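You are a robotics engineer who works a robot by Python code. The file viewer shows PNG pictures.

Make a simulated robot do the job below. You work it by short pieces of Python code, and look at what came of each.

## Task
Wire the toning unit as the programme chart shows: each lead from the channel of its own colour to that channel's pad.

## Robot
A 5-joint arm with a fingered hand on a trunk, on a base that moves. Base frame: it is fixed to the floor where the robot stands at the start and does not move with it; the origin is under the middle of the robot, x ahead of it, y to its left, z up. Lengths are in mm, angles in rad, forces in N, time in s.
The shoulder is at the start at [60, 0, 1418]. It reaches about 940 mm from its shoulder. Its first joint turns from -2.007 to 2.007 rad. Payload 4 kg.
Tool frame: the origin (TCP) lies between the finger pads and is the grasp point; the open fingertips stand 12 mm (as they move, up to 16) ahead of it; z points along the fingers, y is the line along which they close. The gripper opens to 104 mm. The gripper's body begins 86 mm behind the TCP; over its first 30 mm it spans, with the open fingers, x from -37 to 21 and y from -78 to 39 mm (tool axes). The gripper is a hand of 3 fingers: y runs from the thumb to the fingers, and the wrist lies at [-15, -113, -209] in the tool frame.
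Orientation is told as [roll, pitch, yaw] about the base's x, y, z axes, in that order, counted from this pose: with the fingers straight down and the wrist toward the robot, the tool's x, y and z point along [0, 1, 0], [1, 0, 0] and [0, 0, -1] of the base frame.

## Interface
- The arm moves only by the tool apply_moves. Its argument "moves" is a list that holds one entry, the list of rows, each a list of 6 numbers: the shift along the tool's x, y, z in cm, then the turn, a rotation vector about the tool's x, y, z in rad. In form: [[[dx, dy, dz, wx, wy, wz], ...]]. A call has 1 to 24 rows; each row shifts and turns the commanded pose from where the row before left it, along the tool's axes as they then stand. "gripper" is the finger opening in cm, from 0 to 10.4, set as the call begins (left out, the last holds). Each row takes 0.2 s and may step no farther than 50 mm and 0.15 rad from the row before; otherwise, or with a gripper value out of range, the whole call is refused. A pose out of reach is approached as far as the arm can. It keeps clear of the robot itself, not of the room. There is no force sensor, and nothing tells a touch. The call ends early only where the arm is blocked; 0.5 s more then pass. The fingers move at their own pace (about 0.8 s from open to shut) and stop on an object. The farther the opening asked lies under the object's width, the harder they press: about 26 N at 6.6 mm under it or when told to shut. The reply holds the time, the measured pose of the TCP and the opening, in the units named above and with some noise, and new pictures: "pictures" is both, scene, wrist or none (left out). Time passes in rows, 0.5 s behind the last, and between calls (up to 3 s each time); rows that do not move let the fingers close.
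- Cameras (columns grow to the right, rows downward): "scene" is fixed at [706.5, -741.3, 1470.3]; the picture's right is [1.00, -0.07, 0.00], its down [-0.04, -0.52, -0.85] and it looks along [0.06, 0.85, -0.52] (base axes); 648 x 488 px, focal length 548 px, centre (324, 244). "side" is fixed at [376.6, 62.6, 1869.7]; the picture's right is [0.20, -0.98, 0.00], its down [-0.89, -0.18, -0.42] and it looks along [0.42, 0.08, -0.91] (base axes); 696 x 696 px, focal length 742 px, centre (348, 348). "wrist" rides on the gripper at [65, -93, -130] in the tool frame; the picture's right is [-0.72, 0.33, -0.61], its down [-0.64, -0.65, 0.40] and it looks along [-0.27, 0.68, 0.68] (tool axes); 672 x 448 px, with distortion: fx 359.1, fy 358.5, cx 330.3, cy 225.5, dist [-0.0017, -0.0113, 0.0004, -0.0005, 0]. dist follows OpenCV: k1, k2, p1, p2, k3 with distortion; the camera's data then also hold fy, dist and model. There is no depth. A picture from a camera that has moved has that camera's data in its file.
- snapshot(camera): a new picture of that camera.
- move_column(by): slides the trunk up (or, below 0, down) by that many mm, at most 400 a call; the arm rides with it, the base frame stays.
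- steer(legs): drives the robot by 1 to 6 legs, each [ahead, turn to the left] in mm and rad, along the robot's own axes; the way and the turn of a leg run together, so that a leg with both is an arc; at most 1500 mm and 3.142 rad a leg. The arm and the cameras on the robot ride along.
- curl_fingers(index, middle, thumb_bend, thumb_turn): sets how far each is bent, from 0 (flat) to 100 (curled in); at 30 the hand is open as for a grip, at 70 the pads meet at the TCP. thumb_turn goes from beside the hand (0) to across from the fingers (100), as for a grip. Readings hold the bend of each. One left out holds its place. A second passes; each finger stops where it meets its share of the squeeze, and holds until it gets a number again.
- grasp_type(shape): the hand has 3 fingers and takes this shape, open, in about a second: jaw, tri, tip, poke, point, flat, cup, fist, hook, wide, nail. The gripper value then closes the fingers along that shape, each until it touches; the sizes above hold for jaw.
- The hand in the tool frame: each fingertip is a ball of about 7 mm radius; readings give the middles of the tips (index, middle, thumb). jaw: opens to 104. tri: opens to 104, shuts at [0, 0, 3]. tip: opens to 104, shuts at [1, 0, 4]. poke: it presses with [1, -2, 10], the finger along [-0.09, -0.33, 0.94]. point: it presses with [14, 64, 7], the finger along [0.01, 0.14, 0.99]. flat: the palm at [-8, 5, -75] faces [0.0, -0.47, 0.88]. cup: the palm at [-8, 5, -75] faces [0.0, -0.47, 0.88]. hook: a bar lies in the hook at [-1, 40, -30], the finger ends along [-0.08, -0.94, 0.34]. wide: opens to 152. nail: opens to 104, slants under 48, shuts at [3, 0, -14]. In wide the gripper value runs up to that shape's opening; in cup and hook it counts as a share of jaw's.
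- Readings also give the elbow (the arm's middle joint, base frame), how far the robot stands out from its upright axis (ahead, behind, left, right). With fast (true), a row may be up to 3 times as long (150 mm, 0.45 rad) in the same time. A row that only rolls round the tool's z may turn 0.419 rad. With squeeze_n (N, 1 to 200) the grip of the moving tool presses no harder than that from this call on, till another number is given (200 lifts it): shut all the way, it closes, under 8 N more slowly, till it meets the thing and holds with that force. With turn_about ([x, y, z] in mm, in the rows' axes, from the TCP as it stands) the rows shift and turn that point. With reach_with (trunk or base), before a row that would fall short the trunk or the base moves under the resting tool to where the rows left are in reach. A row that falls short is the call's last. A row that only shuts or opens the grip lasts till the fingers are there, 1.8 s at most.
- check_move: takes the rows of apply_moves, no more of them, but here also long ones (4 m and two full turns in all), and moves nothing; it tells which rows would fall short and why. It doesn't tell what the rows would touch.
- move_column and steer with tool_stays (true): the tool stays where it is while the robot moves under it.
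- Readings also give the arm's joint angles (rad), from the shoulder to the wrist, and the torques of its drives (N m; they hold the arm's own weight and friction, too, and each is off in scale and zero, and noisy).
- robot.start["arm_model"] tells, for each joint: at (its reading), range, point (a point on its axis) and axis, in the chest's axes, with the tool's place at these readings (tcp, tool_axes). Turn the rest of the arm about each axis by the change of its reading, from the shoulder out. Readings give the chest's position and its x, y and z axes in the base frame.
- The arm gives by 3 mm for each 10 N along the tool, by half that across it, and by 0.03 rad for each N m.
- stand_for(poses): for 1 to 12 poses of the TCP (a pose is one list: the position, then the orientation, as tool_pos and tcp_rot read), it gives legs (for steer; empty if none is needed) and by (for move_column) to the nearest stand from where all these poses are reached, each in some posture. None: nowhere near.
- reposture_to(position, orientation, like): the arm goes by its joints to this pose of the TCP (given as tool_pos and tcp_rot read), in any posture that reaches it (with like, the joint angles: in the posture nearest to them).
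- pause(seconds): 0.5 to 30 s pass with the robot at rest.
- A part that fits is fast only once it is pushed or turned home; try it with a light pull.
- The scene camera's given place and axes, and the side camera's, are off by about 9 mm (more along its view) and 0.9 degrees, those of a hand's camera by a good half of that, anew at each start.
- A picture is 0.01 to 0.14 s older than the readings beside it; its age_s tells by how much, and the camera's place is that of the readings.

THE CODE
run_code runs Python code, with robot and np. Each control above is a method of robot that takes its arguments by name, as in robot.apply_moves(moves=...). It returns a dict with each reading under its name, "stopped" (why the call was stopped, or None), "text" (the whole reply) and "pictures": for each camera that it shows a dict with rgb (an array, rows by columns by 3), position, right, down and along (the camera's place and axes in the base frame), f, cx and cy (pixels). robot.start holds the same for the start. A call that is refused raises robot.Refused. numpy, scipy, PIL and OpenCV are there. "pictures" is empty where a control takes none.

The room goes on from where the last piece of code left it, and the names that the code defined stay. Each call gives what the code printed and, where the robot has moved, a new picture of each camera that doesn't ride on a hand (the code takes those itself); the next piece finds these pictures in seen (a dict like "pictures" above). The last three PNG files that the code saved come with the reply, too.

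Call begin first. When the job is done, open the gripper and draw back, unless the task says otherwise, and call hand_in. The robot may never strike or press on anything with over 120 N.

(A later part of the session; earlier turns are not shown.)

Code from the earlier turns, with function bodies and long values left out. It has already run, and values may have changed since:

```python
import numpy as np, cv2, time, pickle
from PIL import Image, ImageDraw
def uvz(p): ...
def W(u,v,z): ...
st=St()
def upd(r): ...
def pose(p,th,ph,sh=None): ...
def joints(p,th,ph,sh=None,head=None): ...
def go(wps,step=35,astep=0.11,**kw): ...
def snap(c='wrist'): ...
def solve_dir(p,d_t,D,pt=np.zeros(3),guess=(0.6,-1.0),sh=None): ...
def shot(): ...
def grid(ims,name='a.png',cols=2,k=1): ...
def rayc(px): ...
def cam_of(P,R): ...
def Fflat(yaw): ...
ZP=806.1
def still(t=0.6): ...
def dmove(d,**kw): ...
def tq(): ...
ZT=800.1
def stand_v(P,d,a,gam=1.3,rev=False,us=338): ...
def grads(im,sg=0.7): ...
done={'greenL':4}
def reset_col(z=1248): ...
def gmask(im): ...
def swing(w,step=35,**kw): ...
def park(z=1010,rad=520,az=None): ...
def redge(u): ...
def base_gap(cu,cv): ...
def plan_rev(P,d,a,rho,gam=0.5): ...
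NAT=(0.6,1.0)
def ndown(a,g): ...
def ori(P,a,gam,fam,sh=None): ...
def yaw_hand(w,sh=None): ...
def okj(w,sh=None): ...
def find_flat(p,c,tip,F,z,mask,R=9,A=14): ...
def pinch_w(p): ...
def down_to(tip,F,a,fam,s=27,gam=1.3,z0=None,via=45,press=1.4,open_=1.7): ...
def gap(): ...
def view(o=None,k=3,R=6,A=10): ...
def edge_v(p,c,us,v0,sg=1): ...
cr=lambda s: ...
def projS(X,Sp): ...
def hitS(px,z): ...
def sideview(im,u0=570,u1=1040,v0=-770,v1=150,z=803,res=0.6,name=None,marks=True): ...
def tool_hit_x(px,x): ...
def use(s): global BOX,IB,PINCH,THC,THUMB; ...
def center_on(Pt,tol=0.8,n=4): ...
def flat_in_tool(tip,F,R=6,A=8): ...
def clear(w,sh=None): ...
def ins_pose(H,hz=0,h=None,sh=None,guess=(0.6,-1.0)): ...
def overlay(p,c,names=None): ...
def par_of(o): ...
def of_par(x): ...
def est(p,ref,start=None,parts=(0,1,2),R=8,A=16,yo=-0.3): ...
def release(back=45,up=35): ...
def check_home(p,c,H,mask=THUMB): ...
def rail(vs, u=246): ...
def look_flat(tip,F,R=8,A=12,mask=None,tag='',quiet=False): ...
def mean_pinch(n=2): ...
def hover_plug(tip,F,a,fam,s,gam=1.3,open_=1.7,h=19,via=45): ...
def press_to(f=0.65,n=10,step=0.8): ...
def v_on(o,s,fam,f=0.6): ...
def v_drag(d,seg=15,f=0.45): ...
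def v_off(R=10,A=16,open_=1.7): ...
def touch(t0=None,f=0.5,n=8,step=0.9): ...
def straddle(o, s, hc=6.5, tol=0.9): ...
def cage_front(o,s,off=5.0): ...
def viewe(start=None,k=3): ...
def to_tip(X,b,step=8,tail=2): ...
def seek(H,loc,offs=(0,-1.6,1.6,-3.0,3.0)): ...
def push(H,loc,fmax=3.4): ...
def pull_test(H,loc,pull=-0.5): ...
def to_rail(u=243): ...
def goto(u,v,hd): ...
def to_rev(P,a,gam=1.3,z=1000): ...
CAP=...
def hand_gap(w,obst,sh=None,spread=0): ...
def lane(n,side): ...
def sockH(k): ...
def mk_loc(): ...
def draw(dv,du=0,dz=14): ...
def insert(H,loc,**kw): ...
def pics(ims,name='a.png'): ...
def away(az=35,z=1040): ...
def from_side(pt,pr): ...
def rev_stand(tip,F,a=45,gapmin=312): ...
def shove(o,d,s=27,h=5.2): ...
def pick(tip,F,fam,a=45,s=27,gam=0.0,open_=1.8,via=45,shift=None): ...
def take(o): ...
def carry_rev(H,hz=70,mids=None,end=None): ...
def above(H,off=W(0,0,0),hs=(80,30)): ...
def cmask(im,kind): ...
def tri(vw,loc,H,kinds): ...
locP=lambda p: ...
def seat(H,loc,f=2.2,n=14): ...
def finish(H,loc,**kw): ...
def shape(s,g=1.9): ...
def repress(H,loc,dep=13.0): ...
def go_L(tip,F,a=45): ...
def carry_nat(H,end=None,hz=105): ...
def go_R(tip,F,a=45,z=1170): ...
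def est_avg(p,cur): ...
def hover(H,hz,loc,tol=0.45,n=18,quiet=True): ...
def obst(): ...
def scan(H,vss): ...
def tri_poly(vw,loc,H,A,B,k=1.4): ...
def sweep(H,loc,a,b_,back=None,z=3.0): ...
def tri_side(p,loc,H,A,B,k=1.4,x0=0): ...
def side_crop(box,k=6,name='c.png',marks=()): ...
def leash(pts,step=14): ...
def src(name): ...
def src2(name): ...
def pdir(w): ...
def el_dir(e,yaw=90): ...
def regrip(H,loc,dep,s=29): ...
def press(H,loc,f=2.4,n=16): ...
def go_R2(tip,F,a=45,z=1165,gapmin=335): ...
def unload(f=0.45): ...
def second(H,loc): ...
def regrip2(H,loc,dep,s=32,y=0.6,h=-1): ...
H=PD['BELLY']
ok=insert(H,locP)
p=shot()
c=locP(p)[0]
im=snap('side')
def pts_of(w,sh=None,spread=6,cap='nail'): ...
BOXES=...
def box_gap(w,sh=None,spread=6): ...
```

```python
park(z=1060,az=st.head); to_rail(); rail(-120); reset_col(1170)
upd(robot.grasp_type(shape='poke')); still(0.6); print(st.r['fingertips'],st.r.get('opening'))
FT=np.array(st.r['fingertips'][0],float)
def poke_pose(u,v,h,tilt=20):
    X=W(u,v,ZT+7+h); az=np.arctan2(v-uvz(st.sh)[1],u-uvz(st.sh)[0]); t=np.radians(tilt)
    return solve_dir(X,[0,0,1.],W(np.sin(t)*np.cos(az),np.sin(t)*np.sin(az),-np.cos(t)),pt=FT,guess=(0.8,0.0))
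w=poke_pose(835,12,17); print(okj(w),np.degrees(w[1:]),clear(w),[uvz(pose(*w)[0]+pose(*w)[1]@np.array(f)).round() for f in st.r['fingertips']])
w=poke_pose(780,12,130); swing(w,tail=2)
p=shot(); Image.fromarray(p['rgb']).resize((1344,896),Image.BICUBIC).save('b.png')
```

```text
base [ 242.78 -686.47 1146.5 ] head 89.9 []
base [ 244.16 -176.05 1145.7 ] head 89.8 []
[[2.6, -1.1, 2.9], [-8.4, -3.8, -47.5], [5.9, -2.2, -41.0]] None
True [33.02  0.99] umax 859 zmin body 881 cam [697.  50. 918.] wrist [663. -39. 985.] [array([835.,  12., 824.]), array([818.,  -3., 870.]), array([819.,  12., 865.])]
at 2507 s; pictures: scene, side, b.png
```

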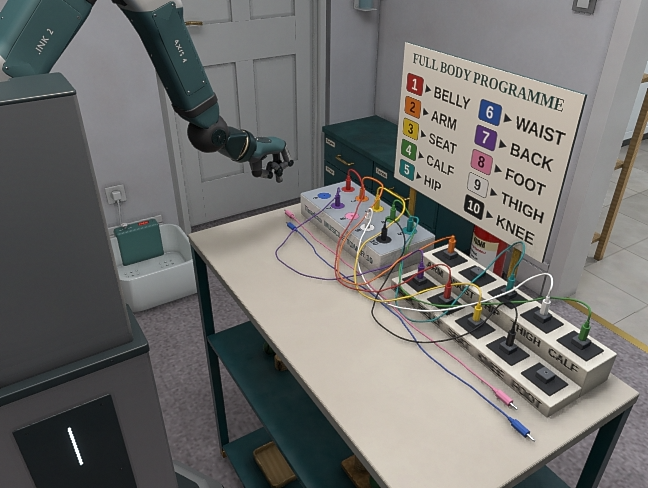

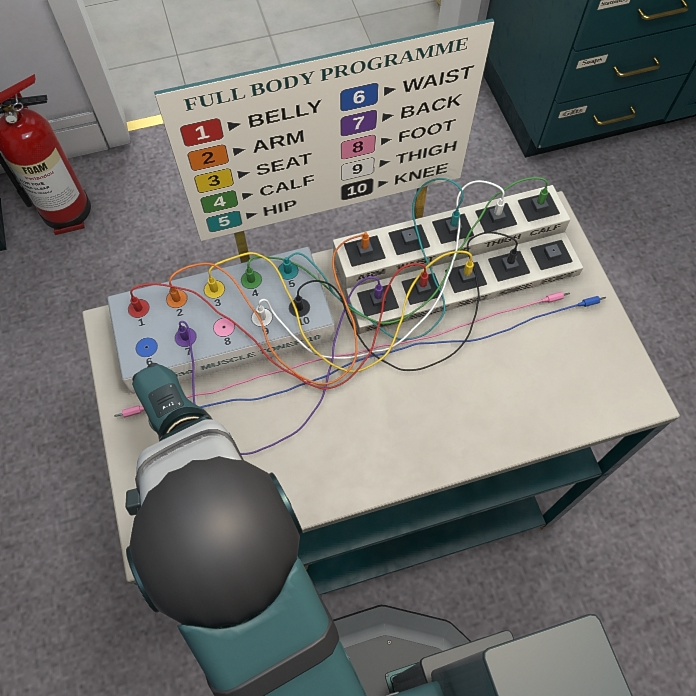

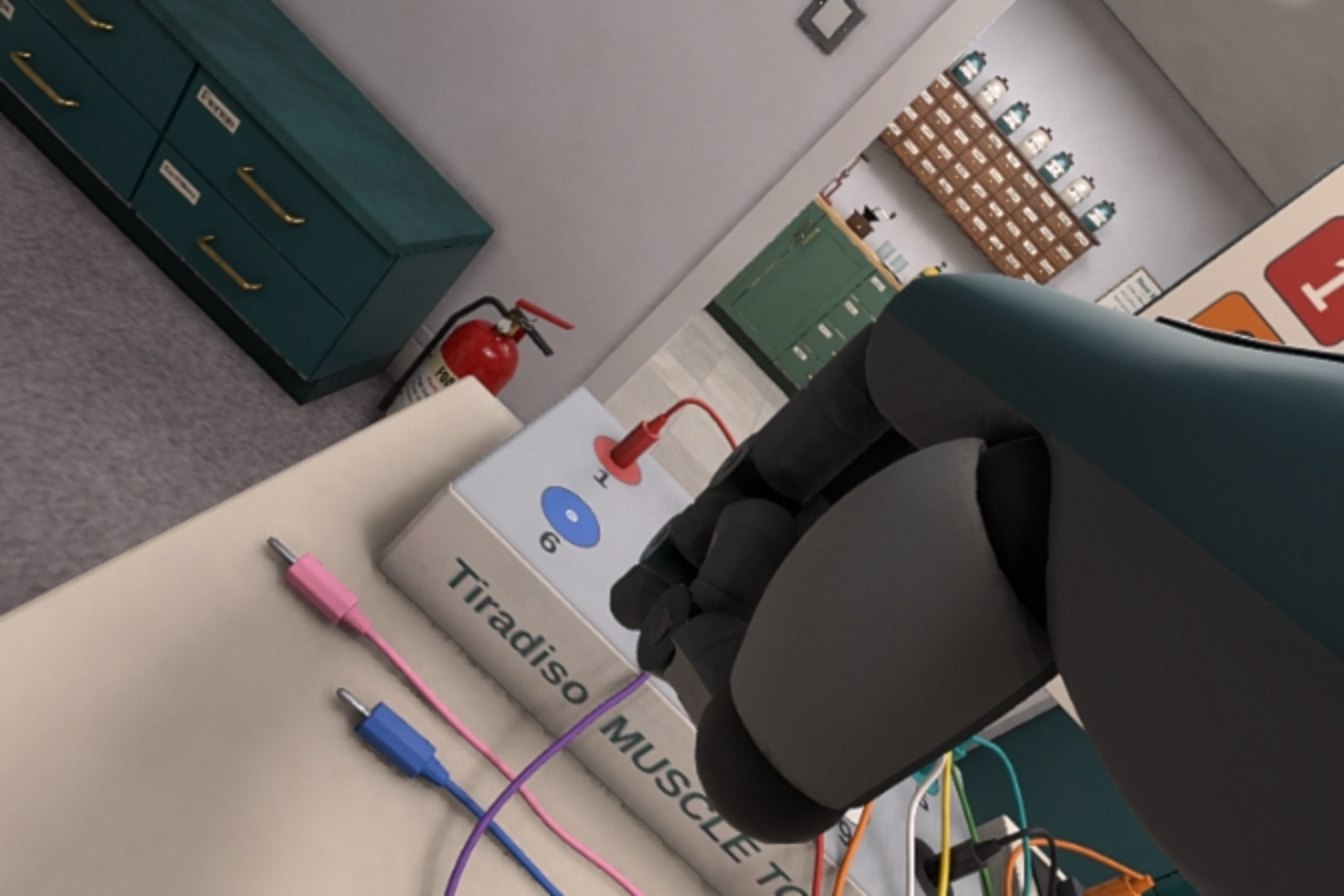

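```python
ims=[]
def pk(u,v,h,step=8,tail=2,tilt=17):
    w=poke_pose(u,v,h,tilt); b=getattr(st,'pb',np.zeros(3)); go([(w[0]-b,w[1],w[2])],step=step,tail=tail)
    return uvz(st.p+st.R@FT)
st.pb=np.zeros(3)
pk(808,20,60,step=14); st.pb=st.p-st.cp; print(uvz(st.pb))
print(pk(808,14,17)); ims.append(shot())
print(pk(806,-75,17,step=5)); still(1.5); ims.append(shot())
print(pk(800,-40,17)); print(pk(765,10,25)); print(pk(765,5,2.0,step=5)); ims.append(shot())
print(pk(768,-85,2.0,step=5)); still(1.5); print(pk(765,-60,12)); pk(760,-20,90,step=14); ims.append(shot())
grid([i['rgb'] for i in ims],'a.png',cols=2,k=1.35)
```

```text
[-0.59 -1.17  0.14]
[807.36  15.1  827.02]
[804.61 -74.37 826.14]
[799.2  -41.11 825.64]
[765.5   10.6  833.44]
[764.08   7.29 809.54]
[767.58 -83.93 811.33]
[765.   -59.05 820.44]
at 2530 s; pictures: scene, side, a.png
```

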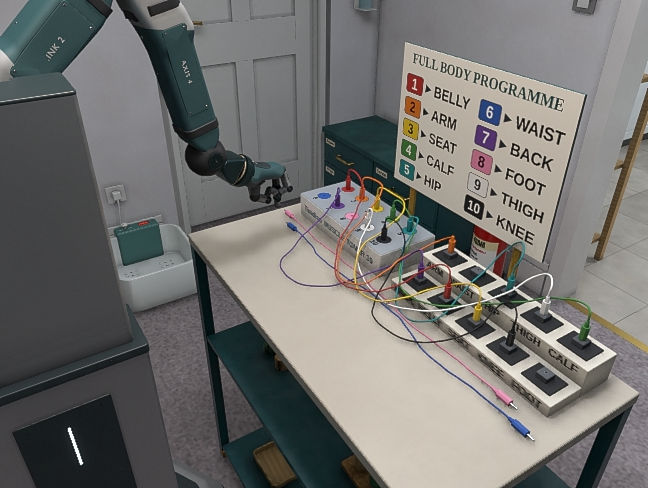

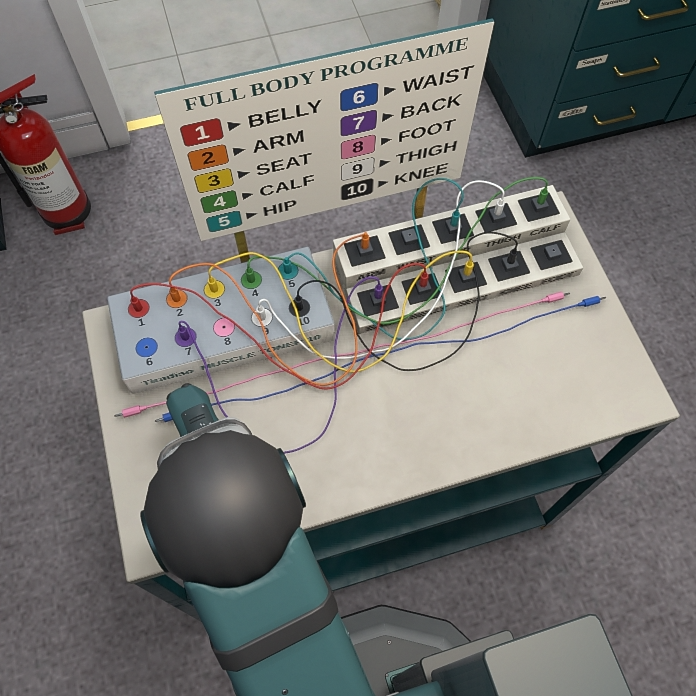

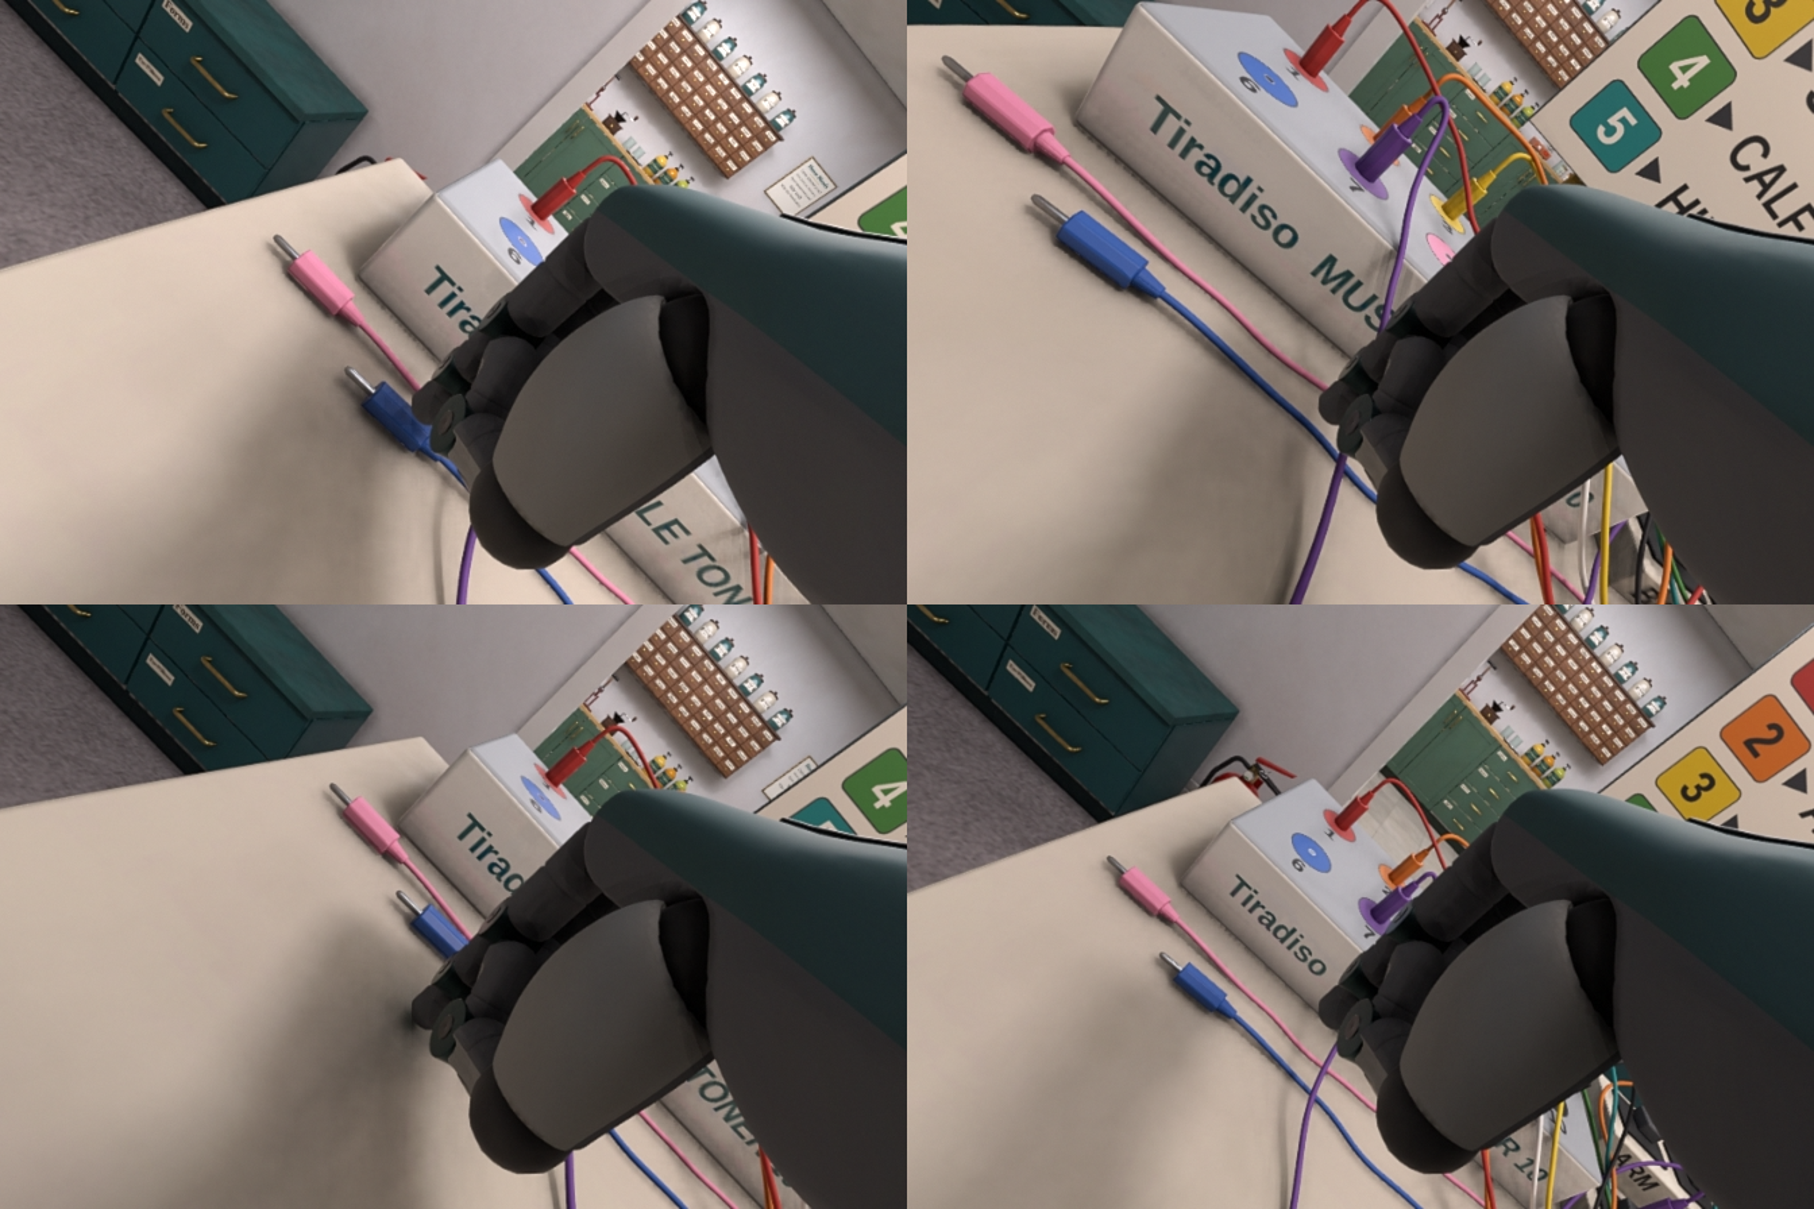

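```python
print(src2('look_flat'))
def wpx(p,px,z=ZP):
    c=cam_of(p['tp'],p['tR']); d=c[1]@rayc(np.array(px,float))[0]; return uvz(c[0]+d*(z-c[0][2])/d[2])
p=ims[-1]; print(wpx(p,((1161-907)/1.35,(954-605)/1.35)),wpx(p,((1236-907)/1.35,(1016-605)/1.35)), wpx(p,((1107-907)/1.35,(858-605)/1.35)))
ims=[]
pk(820,14,45,step=14); print(pk(832,14,20)); print(pk(832,14,2.0,step=4)); ims.append(shot())
print(pk(812,14,1.5,step=4)); ims.append(shot()); print(pk(795,14,1.5,step=4)); ims.append(shot())
pk(803,14,4); pk(803,10,30); pk(770,-40,70,step=14); ims.append(shot())
grid([i['rgb'] for i in ims],'a.png',cols=2,k=1.35)
```

```text
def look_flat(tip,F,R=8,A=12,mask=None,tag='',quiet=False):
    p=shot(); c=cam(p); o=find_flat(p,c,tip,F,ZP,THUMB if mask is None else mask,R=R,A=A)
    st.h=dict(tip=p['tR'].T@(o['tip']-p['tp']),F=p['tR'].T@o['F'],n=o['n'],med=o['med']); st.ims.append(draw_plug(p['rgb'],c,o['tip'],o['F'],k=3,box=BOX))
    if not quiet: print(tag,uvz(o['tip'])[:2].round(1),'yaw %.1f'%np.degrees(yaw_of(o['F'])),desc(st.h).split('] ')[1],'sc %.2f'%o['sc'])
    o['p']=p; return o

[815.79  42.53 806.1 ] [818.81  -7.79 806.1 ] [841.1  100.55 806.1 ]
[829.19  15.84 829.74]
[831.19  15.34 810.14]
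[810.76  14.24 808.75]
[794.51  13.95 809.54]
at 2541 s; pictures: scene, side, a.png
```

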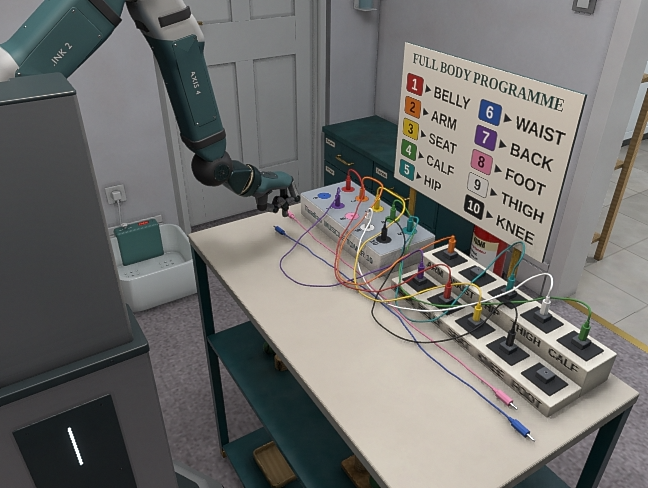

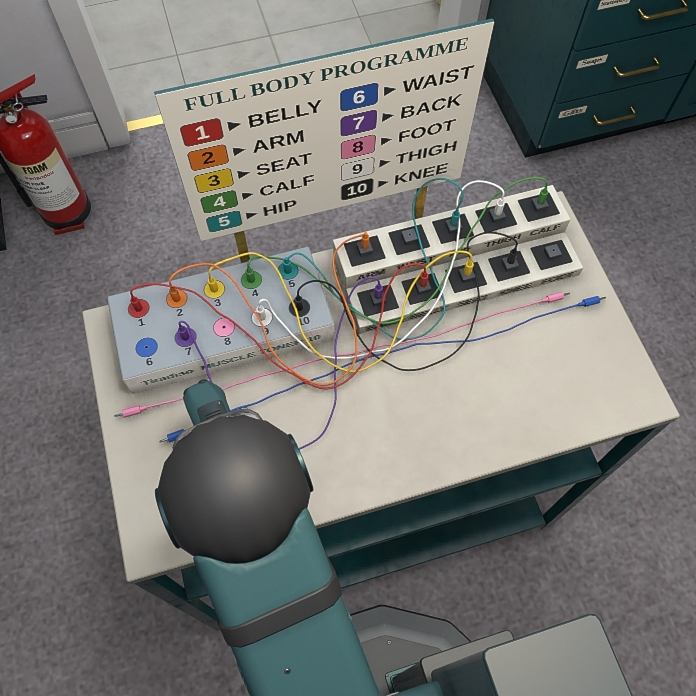

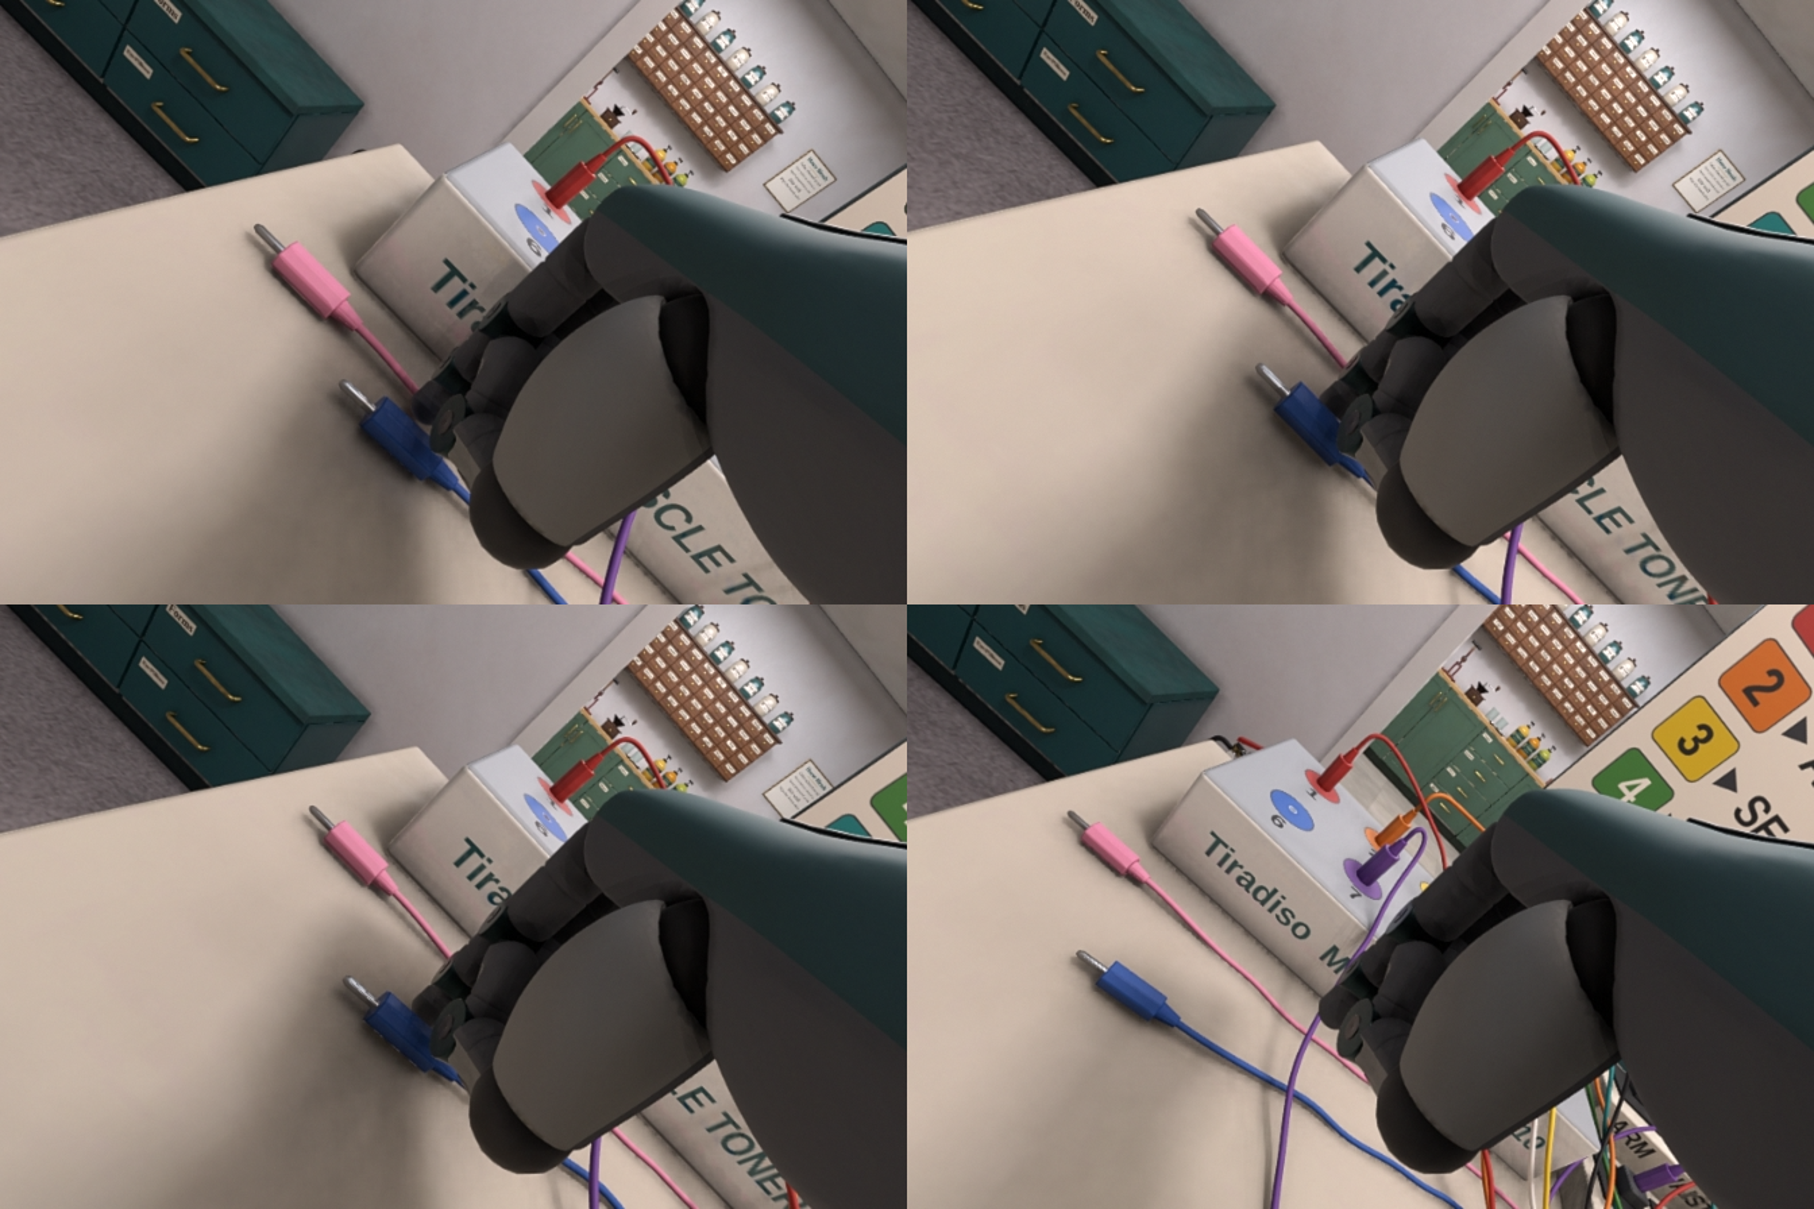

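```python
p=ims[-1]; a=wpx(p,((1077-907)/1.35,(954-605)/1.35)); b=wpx(p,((1177-907)/1.35,(1021-605)/1.35)); c=wpx(p,((1250-907)/1.35,(1069-605)/1.35),ZT+2); print(a,b,c,np.degrees(np.arctan2(a[1]-b[1],a[0]-b[0])))
ims=[]
pk(804,-12,40,step=14); pk(804,-12,1.0,step=5); print(pk(783,-10,0.8,step=4)); ims.append(shot()); pk(791,-12,4); pk(791,-12,30); pk(770,-40,70,step=14); ims.append(shot())
grid([i['rgb'] for i in ims],'a.png',cols=2,k=1.35)
CAP['poke']=[((2.6,-1.1,2.9),(3,12,-15),7.5),((3,12,-15),(4,30,-38),10),((4,30,-38),(5,28,-80),11),((-9,12,-38),(-10,30,-50),10),((-10,30,-50),(-10,28,-80),11),((5,-22,-25),(0,-40,-52),10.5),((0,-40,-52),(-5,-40,-90),17),((-8,-40,-100),(-8,15,-100),28),((65,-93,-130),(65,-93,-130),22)]
def poke2(u,v,h,tilt=30,ta=0,sh=None):
    t,ta=np.radians([tilt,ta]); return solve_dir(W(u,v,ZT+7+h),[0,0,1.],W(np.sin(t)*np.cos(ta),np.sin(t)*np.sin(ta),-np.cos(t)),pt=FT,guess=(0.6,0.0),sh=sh)
def gaps(w,sh=None):
    pts=pts_of(w,sh,0,'poke'); g=[]
    for X,r,i in pts:
        g.append((min(np.linalg.norm(np.maximum(0,np.maximum(np.array(lo)-X,X-np.array(hi))))-r for lo,hi in BOXES.values()),X[2]-r-ZT,i))
    g=np.array(g); m=g[:,2]>0; return 'box %.1f(%d) low %.1f(%d)'%(g[m,0].min(),g[m][g[m,0].argmin(),2],g[m,1].min(),g[m][g[m,1].argmin(),2])
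for vs in (-120,-300,-430):
    for tilt,ta in ((25,0),(30,-15),(35,-20),(30,-30)):
        sh=W(245,vs,1170); w=poke2(855,66,2,tilt,ta,sh); j=joints(*w,sh=sh); print(vs,tilt,ta,j and round(j['D']),np.degrees(w[1:]).round(),gaps(w,sh))
```

```text
[779.32  43.38 806.1 ] [785.4   -5.27 806.1 ] [794.28 -46.29 802.1 ] 97.11593626433435
[782.43  -9.45 808.04]
-120 25 0 497 [ 29. -11.] box -3.5(1) low 15.3(5)
-120 30 -15 498 [ 30. -26.] box 1.1(1) low 15.0(5)
-120 35 -20 497 [ 30. -36.] box 4.0(1) low 14.5(5)
-120 30 -30 510 [ 38. -38.] box 3.2(1) low 15.9(1)
-300 25 0 570 [ 33. -21.] box -0.9(3) low 16.9(5)
-300 30 -15 578 [ 37. -37.] box 5.7(1) low 16.1(1)
-300 35 -20 584 [ 41. -49.] box 9.1(1) low 13.5(1)
-300 30 -30 602 [ 48. -47.] box 7.8(1) low 13.2(1)
-430 25 0 647 [ 36. -26.] box 2.3(3) low 18.0(1)
-430 30 -15 662 [ 43. -43.] box 8.5(1) low 14.6(1)
-430 35 -20 674 [ 48. -56.] box 12.0(1) low 11.4(1)
-430 30 -30 693 [ 54. -52.] box 10.2(1) low 11.8(1)
at 2550 s; pictures: scene, side, a.png
```

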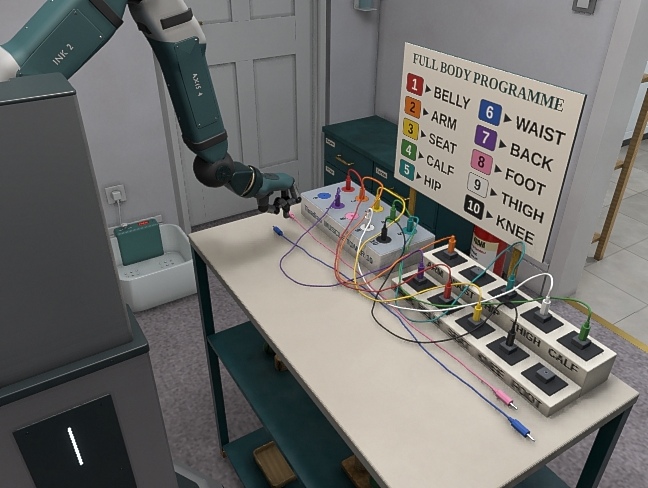

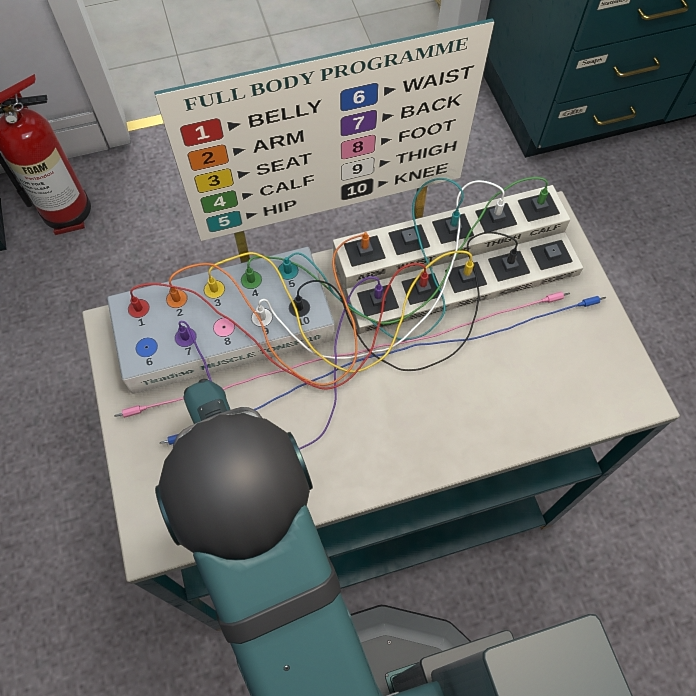

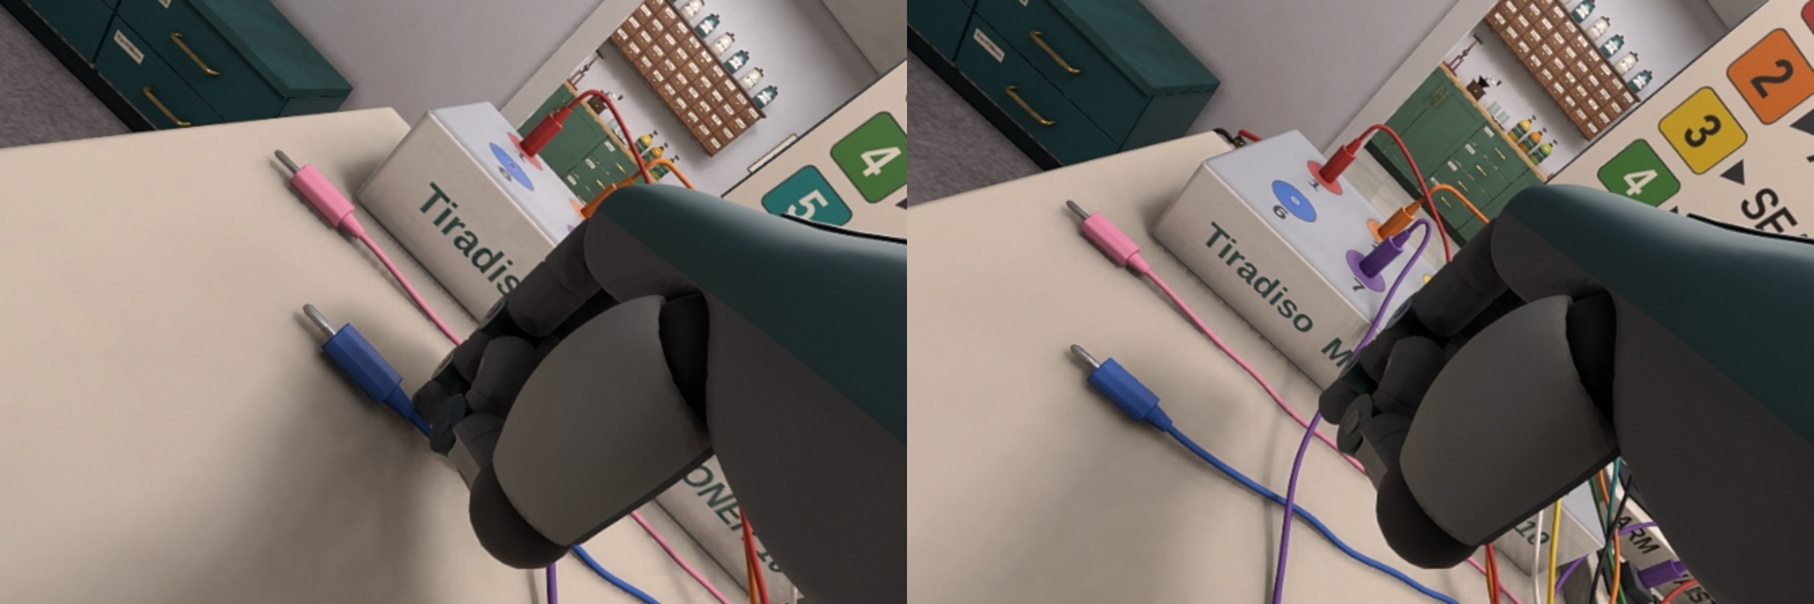

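```python
p=ims[-1]; a=wpx(p,((1072-907)/1.35,(347)/1.35)); b=wpx(p,((1168-907)/1.35,(428)/1.35)); print(a,b,np.degrees(np.arctan2(a[1]-b[1],a[0]-b[0])))
pk(740,20,170,step=20); rail(-410)
def pk2(u,v,h,step=8,tail=2,tilt=33,ta=-18):
    w=poke2(u,v,h,tilt,ta); 
    if not okj(w): print('no',u,v,h); return
    go([(w[0]-st.pb,w[1],w[2])],step=step,tail=tail); return uvz(st.p+st.R@FT).round(1)
w=poke2(855,66,2,33,-18); print(joints(*w)['D'],gaps(w)); ims=[]
st.pb=np.zeros(3); swing(poke2(780,50,150,33,-18)); pk2(825,68,50,step=14); st.pb=st.p-st.cp; print(uvz(st.pb))
print(pk2(850,68,18,step=6)); ims.append(shot()); t0=tq()
print(pk2(854,68,8,step=4),(tq()-t0).round(1)); ims.append(shot())
grid([i['rgb'] for i in ims],'a.png',cols=2,k=1.35)
```

```text
[778.41  42.63 806.1 ] [777.57  -7.06 806.1 ] 89.02649231811003
base [ 241.8 -467.5 1168.6] head 89.2 []
652.7183851576119 box 10.1(1) low 13.1(1)
[-1.86  2.49  0.75]
[850.5  65.5 824.7]
[855.   64.8 812.4] [ 0.   1.  -0.9  0.   0. ]
at 2563 s; pictures: scene, side, a.png
```

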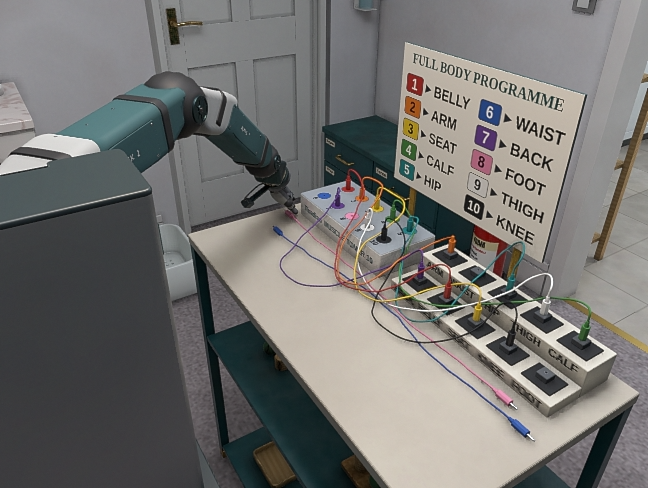

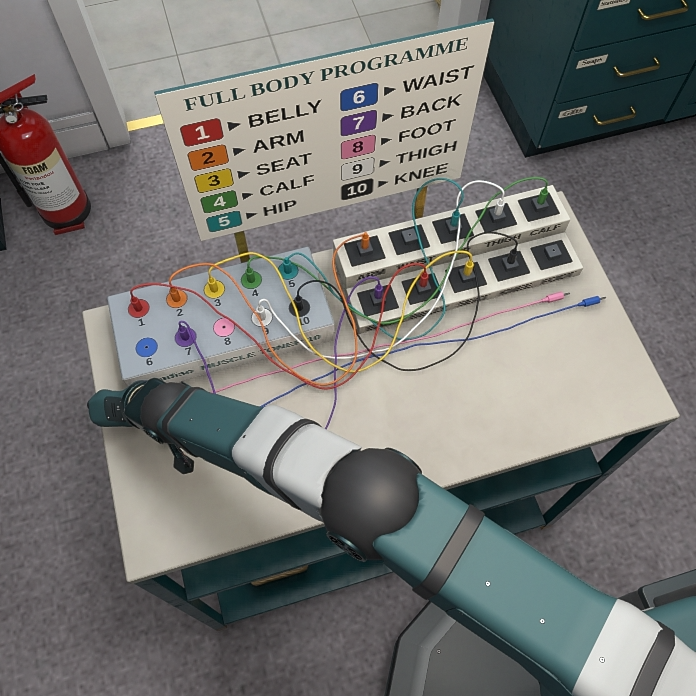

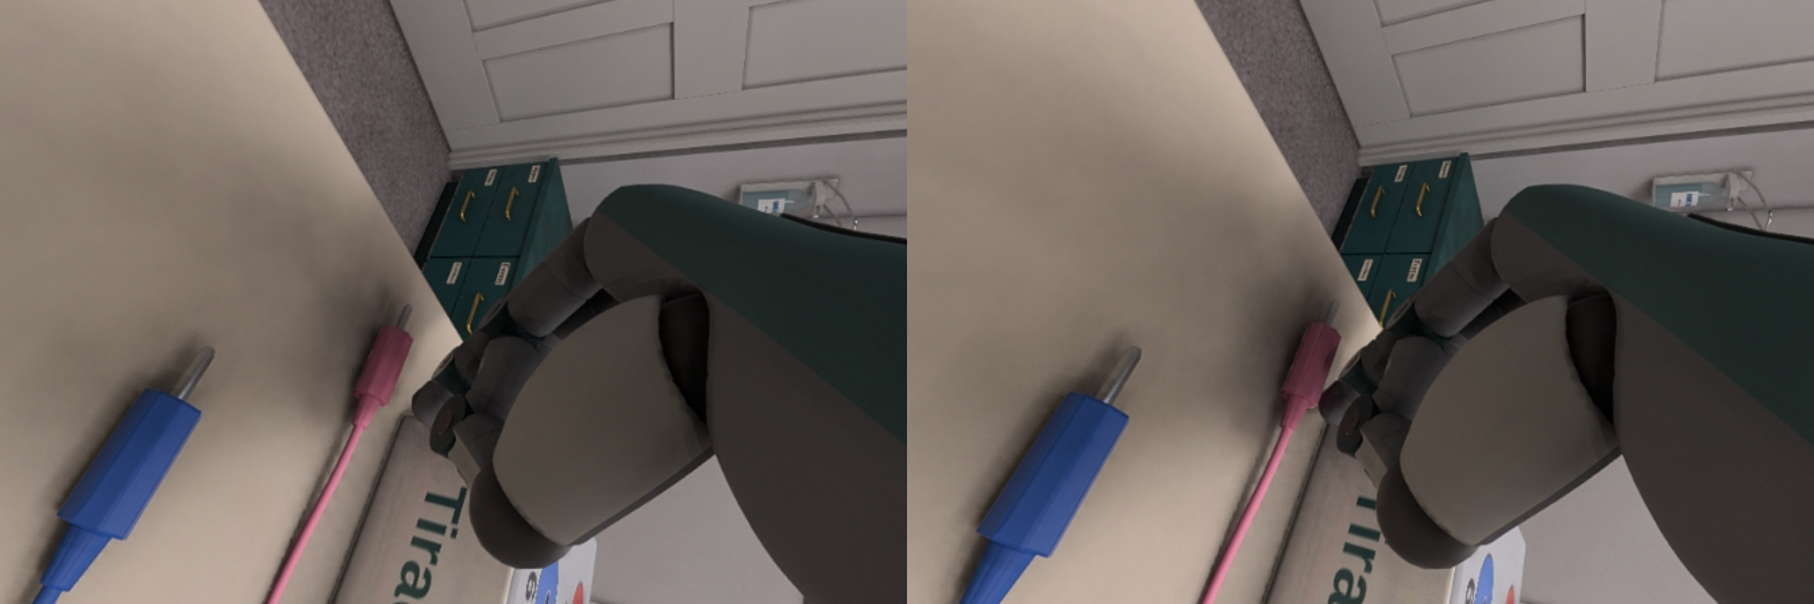

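```python
ims=[]; print(clear(poke2(820,66,4,33,-18)))
print(pk2(836,68,5,step=4)); ims.append(shot()); print(pk2(818,67,4.5,step=4)); ims.append(shot())
pk2(825,66,7); pk2(822,66,30); ims.append(shot()); pk2(790,30,110,step=14); ims.append(shot())
grid([i['rgb'] for i in ims],'a.png',cols=2,k=1.35)
```

```text
umax 845 zmin body 873 cam [682.   8. 894.] wrist [ 704.  -10. 1007.]
[836.7  66.9 810.1]
[819.3  66.4 809.8]
at 2570 s; pictures: scene, side, a.png
```

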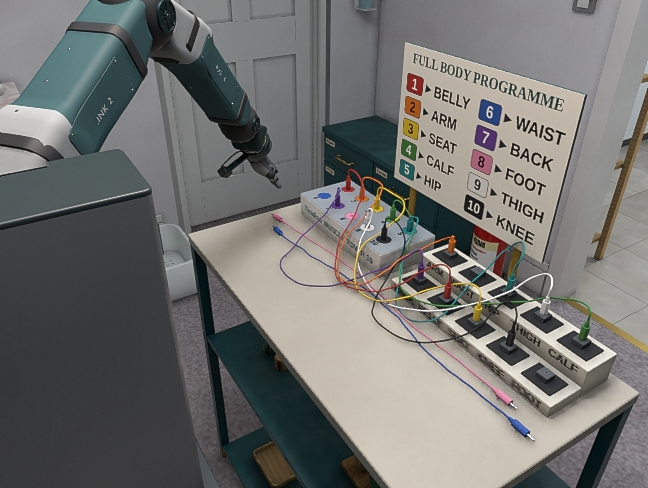

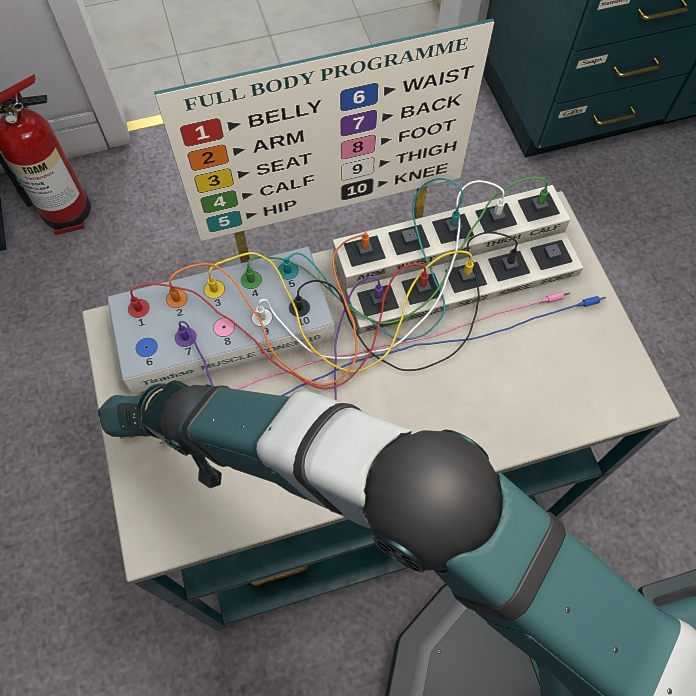

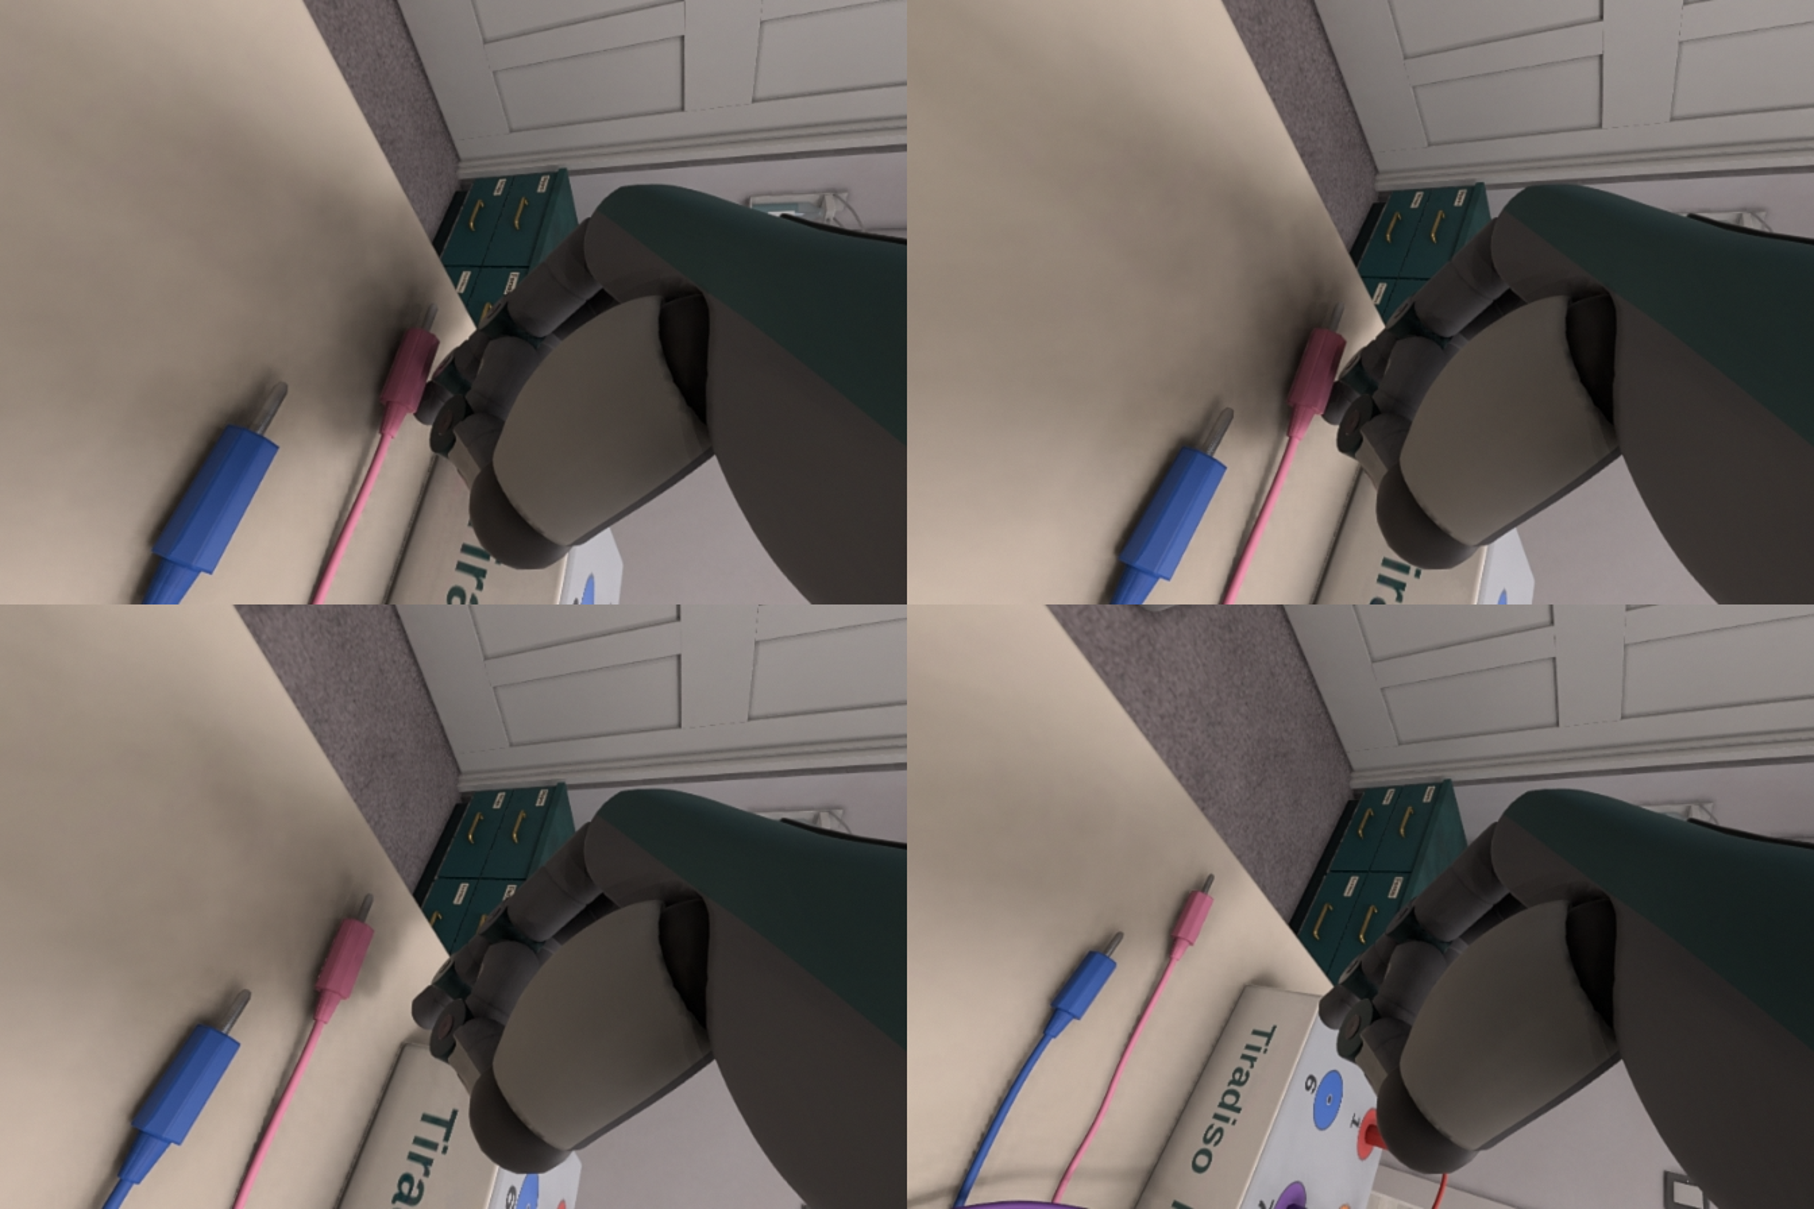

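```python
p=ims[-1]; a=wpx(p,((1211-907)/1.35,(876-605)/1.35)); b=wpx(p,((1177-907)/1.35,(958-605)/1.35)); print(a,b,np.degrees(np.arctan2(a[1]-b[1],a[0]-b[0])))
ims=[]
pk2(829,48,35,step=14); pk2(829,48,3.2,step=5); print(pk2(813,49,3.0,step=4)); ims.append(shot()); pk2(820,48,6); pk2(820,48,30); pk2(790,30,110,step=14); ims.append(shot())
grid([i['rgb'] for i in ims],'a.png',cols=2,k=1.35)
pk2(740,0,180,step=20); shape('nail',1.8)
```

```text
[802.83  98.14 806.1 ] [811.8   51.35 806.1 ] 100.85319340290935
[813.4  48.5 808.5]
at 2584 s; pictures: scene, side, a.png
```

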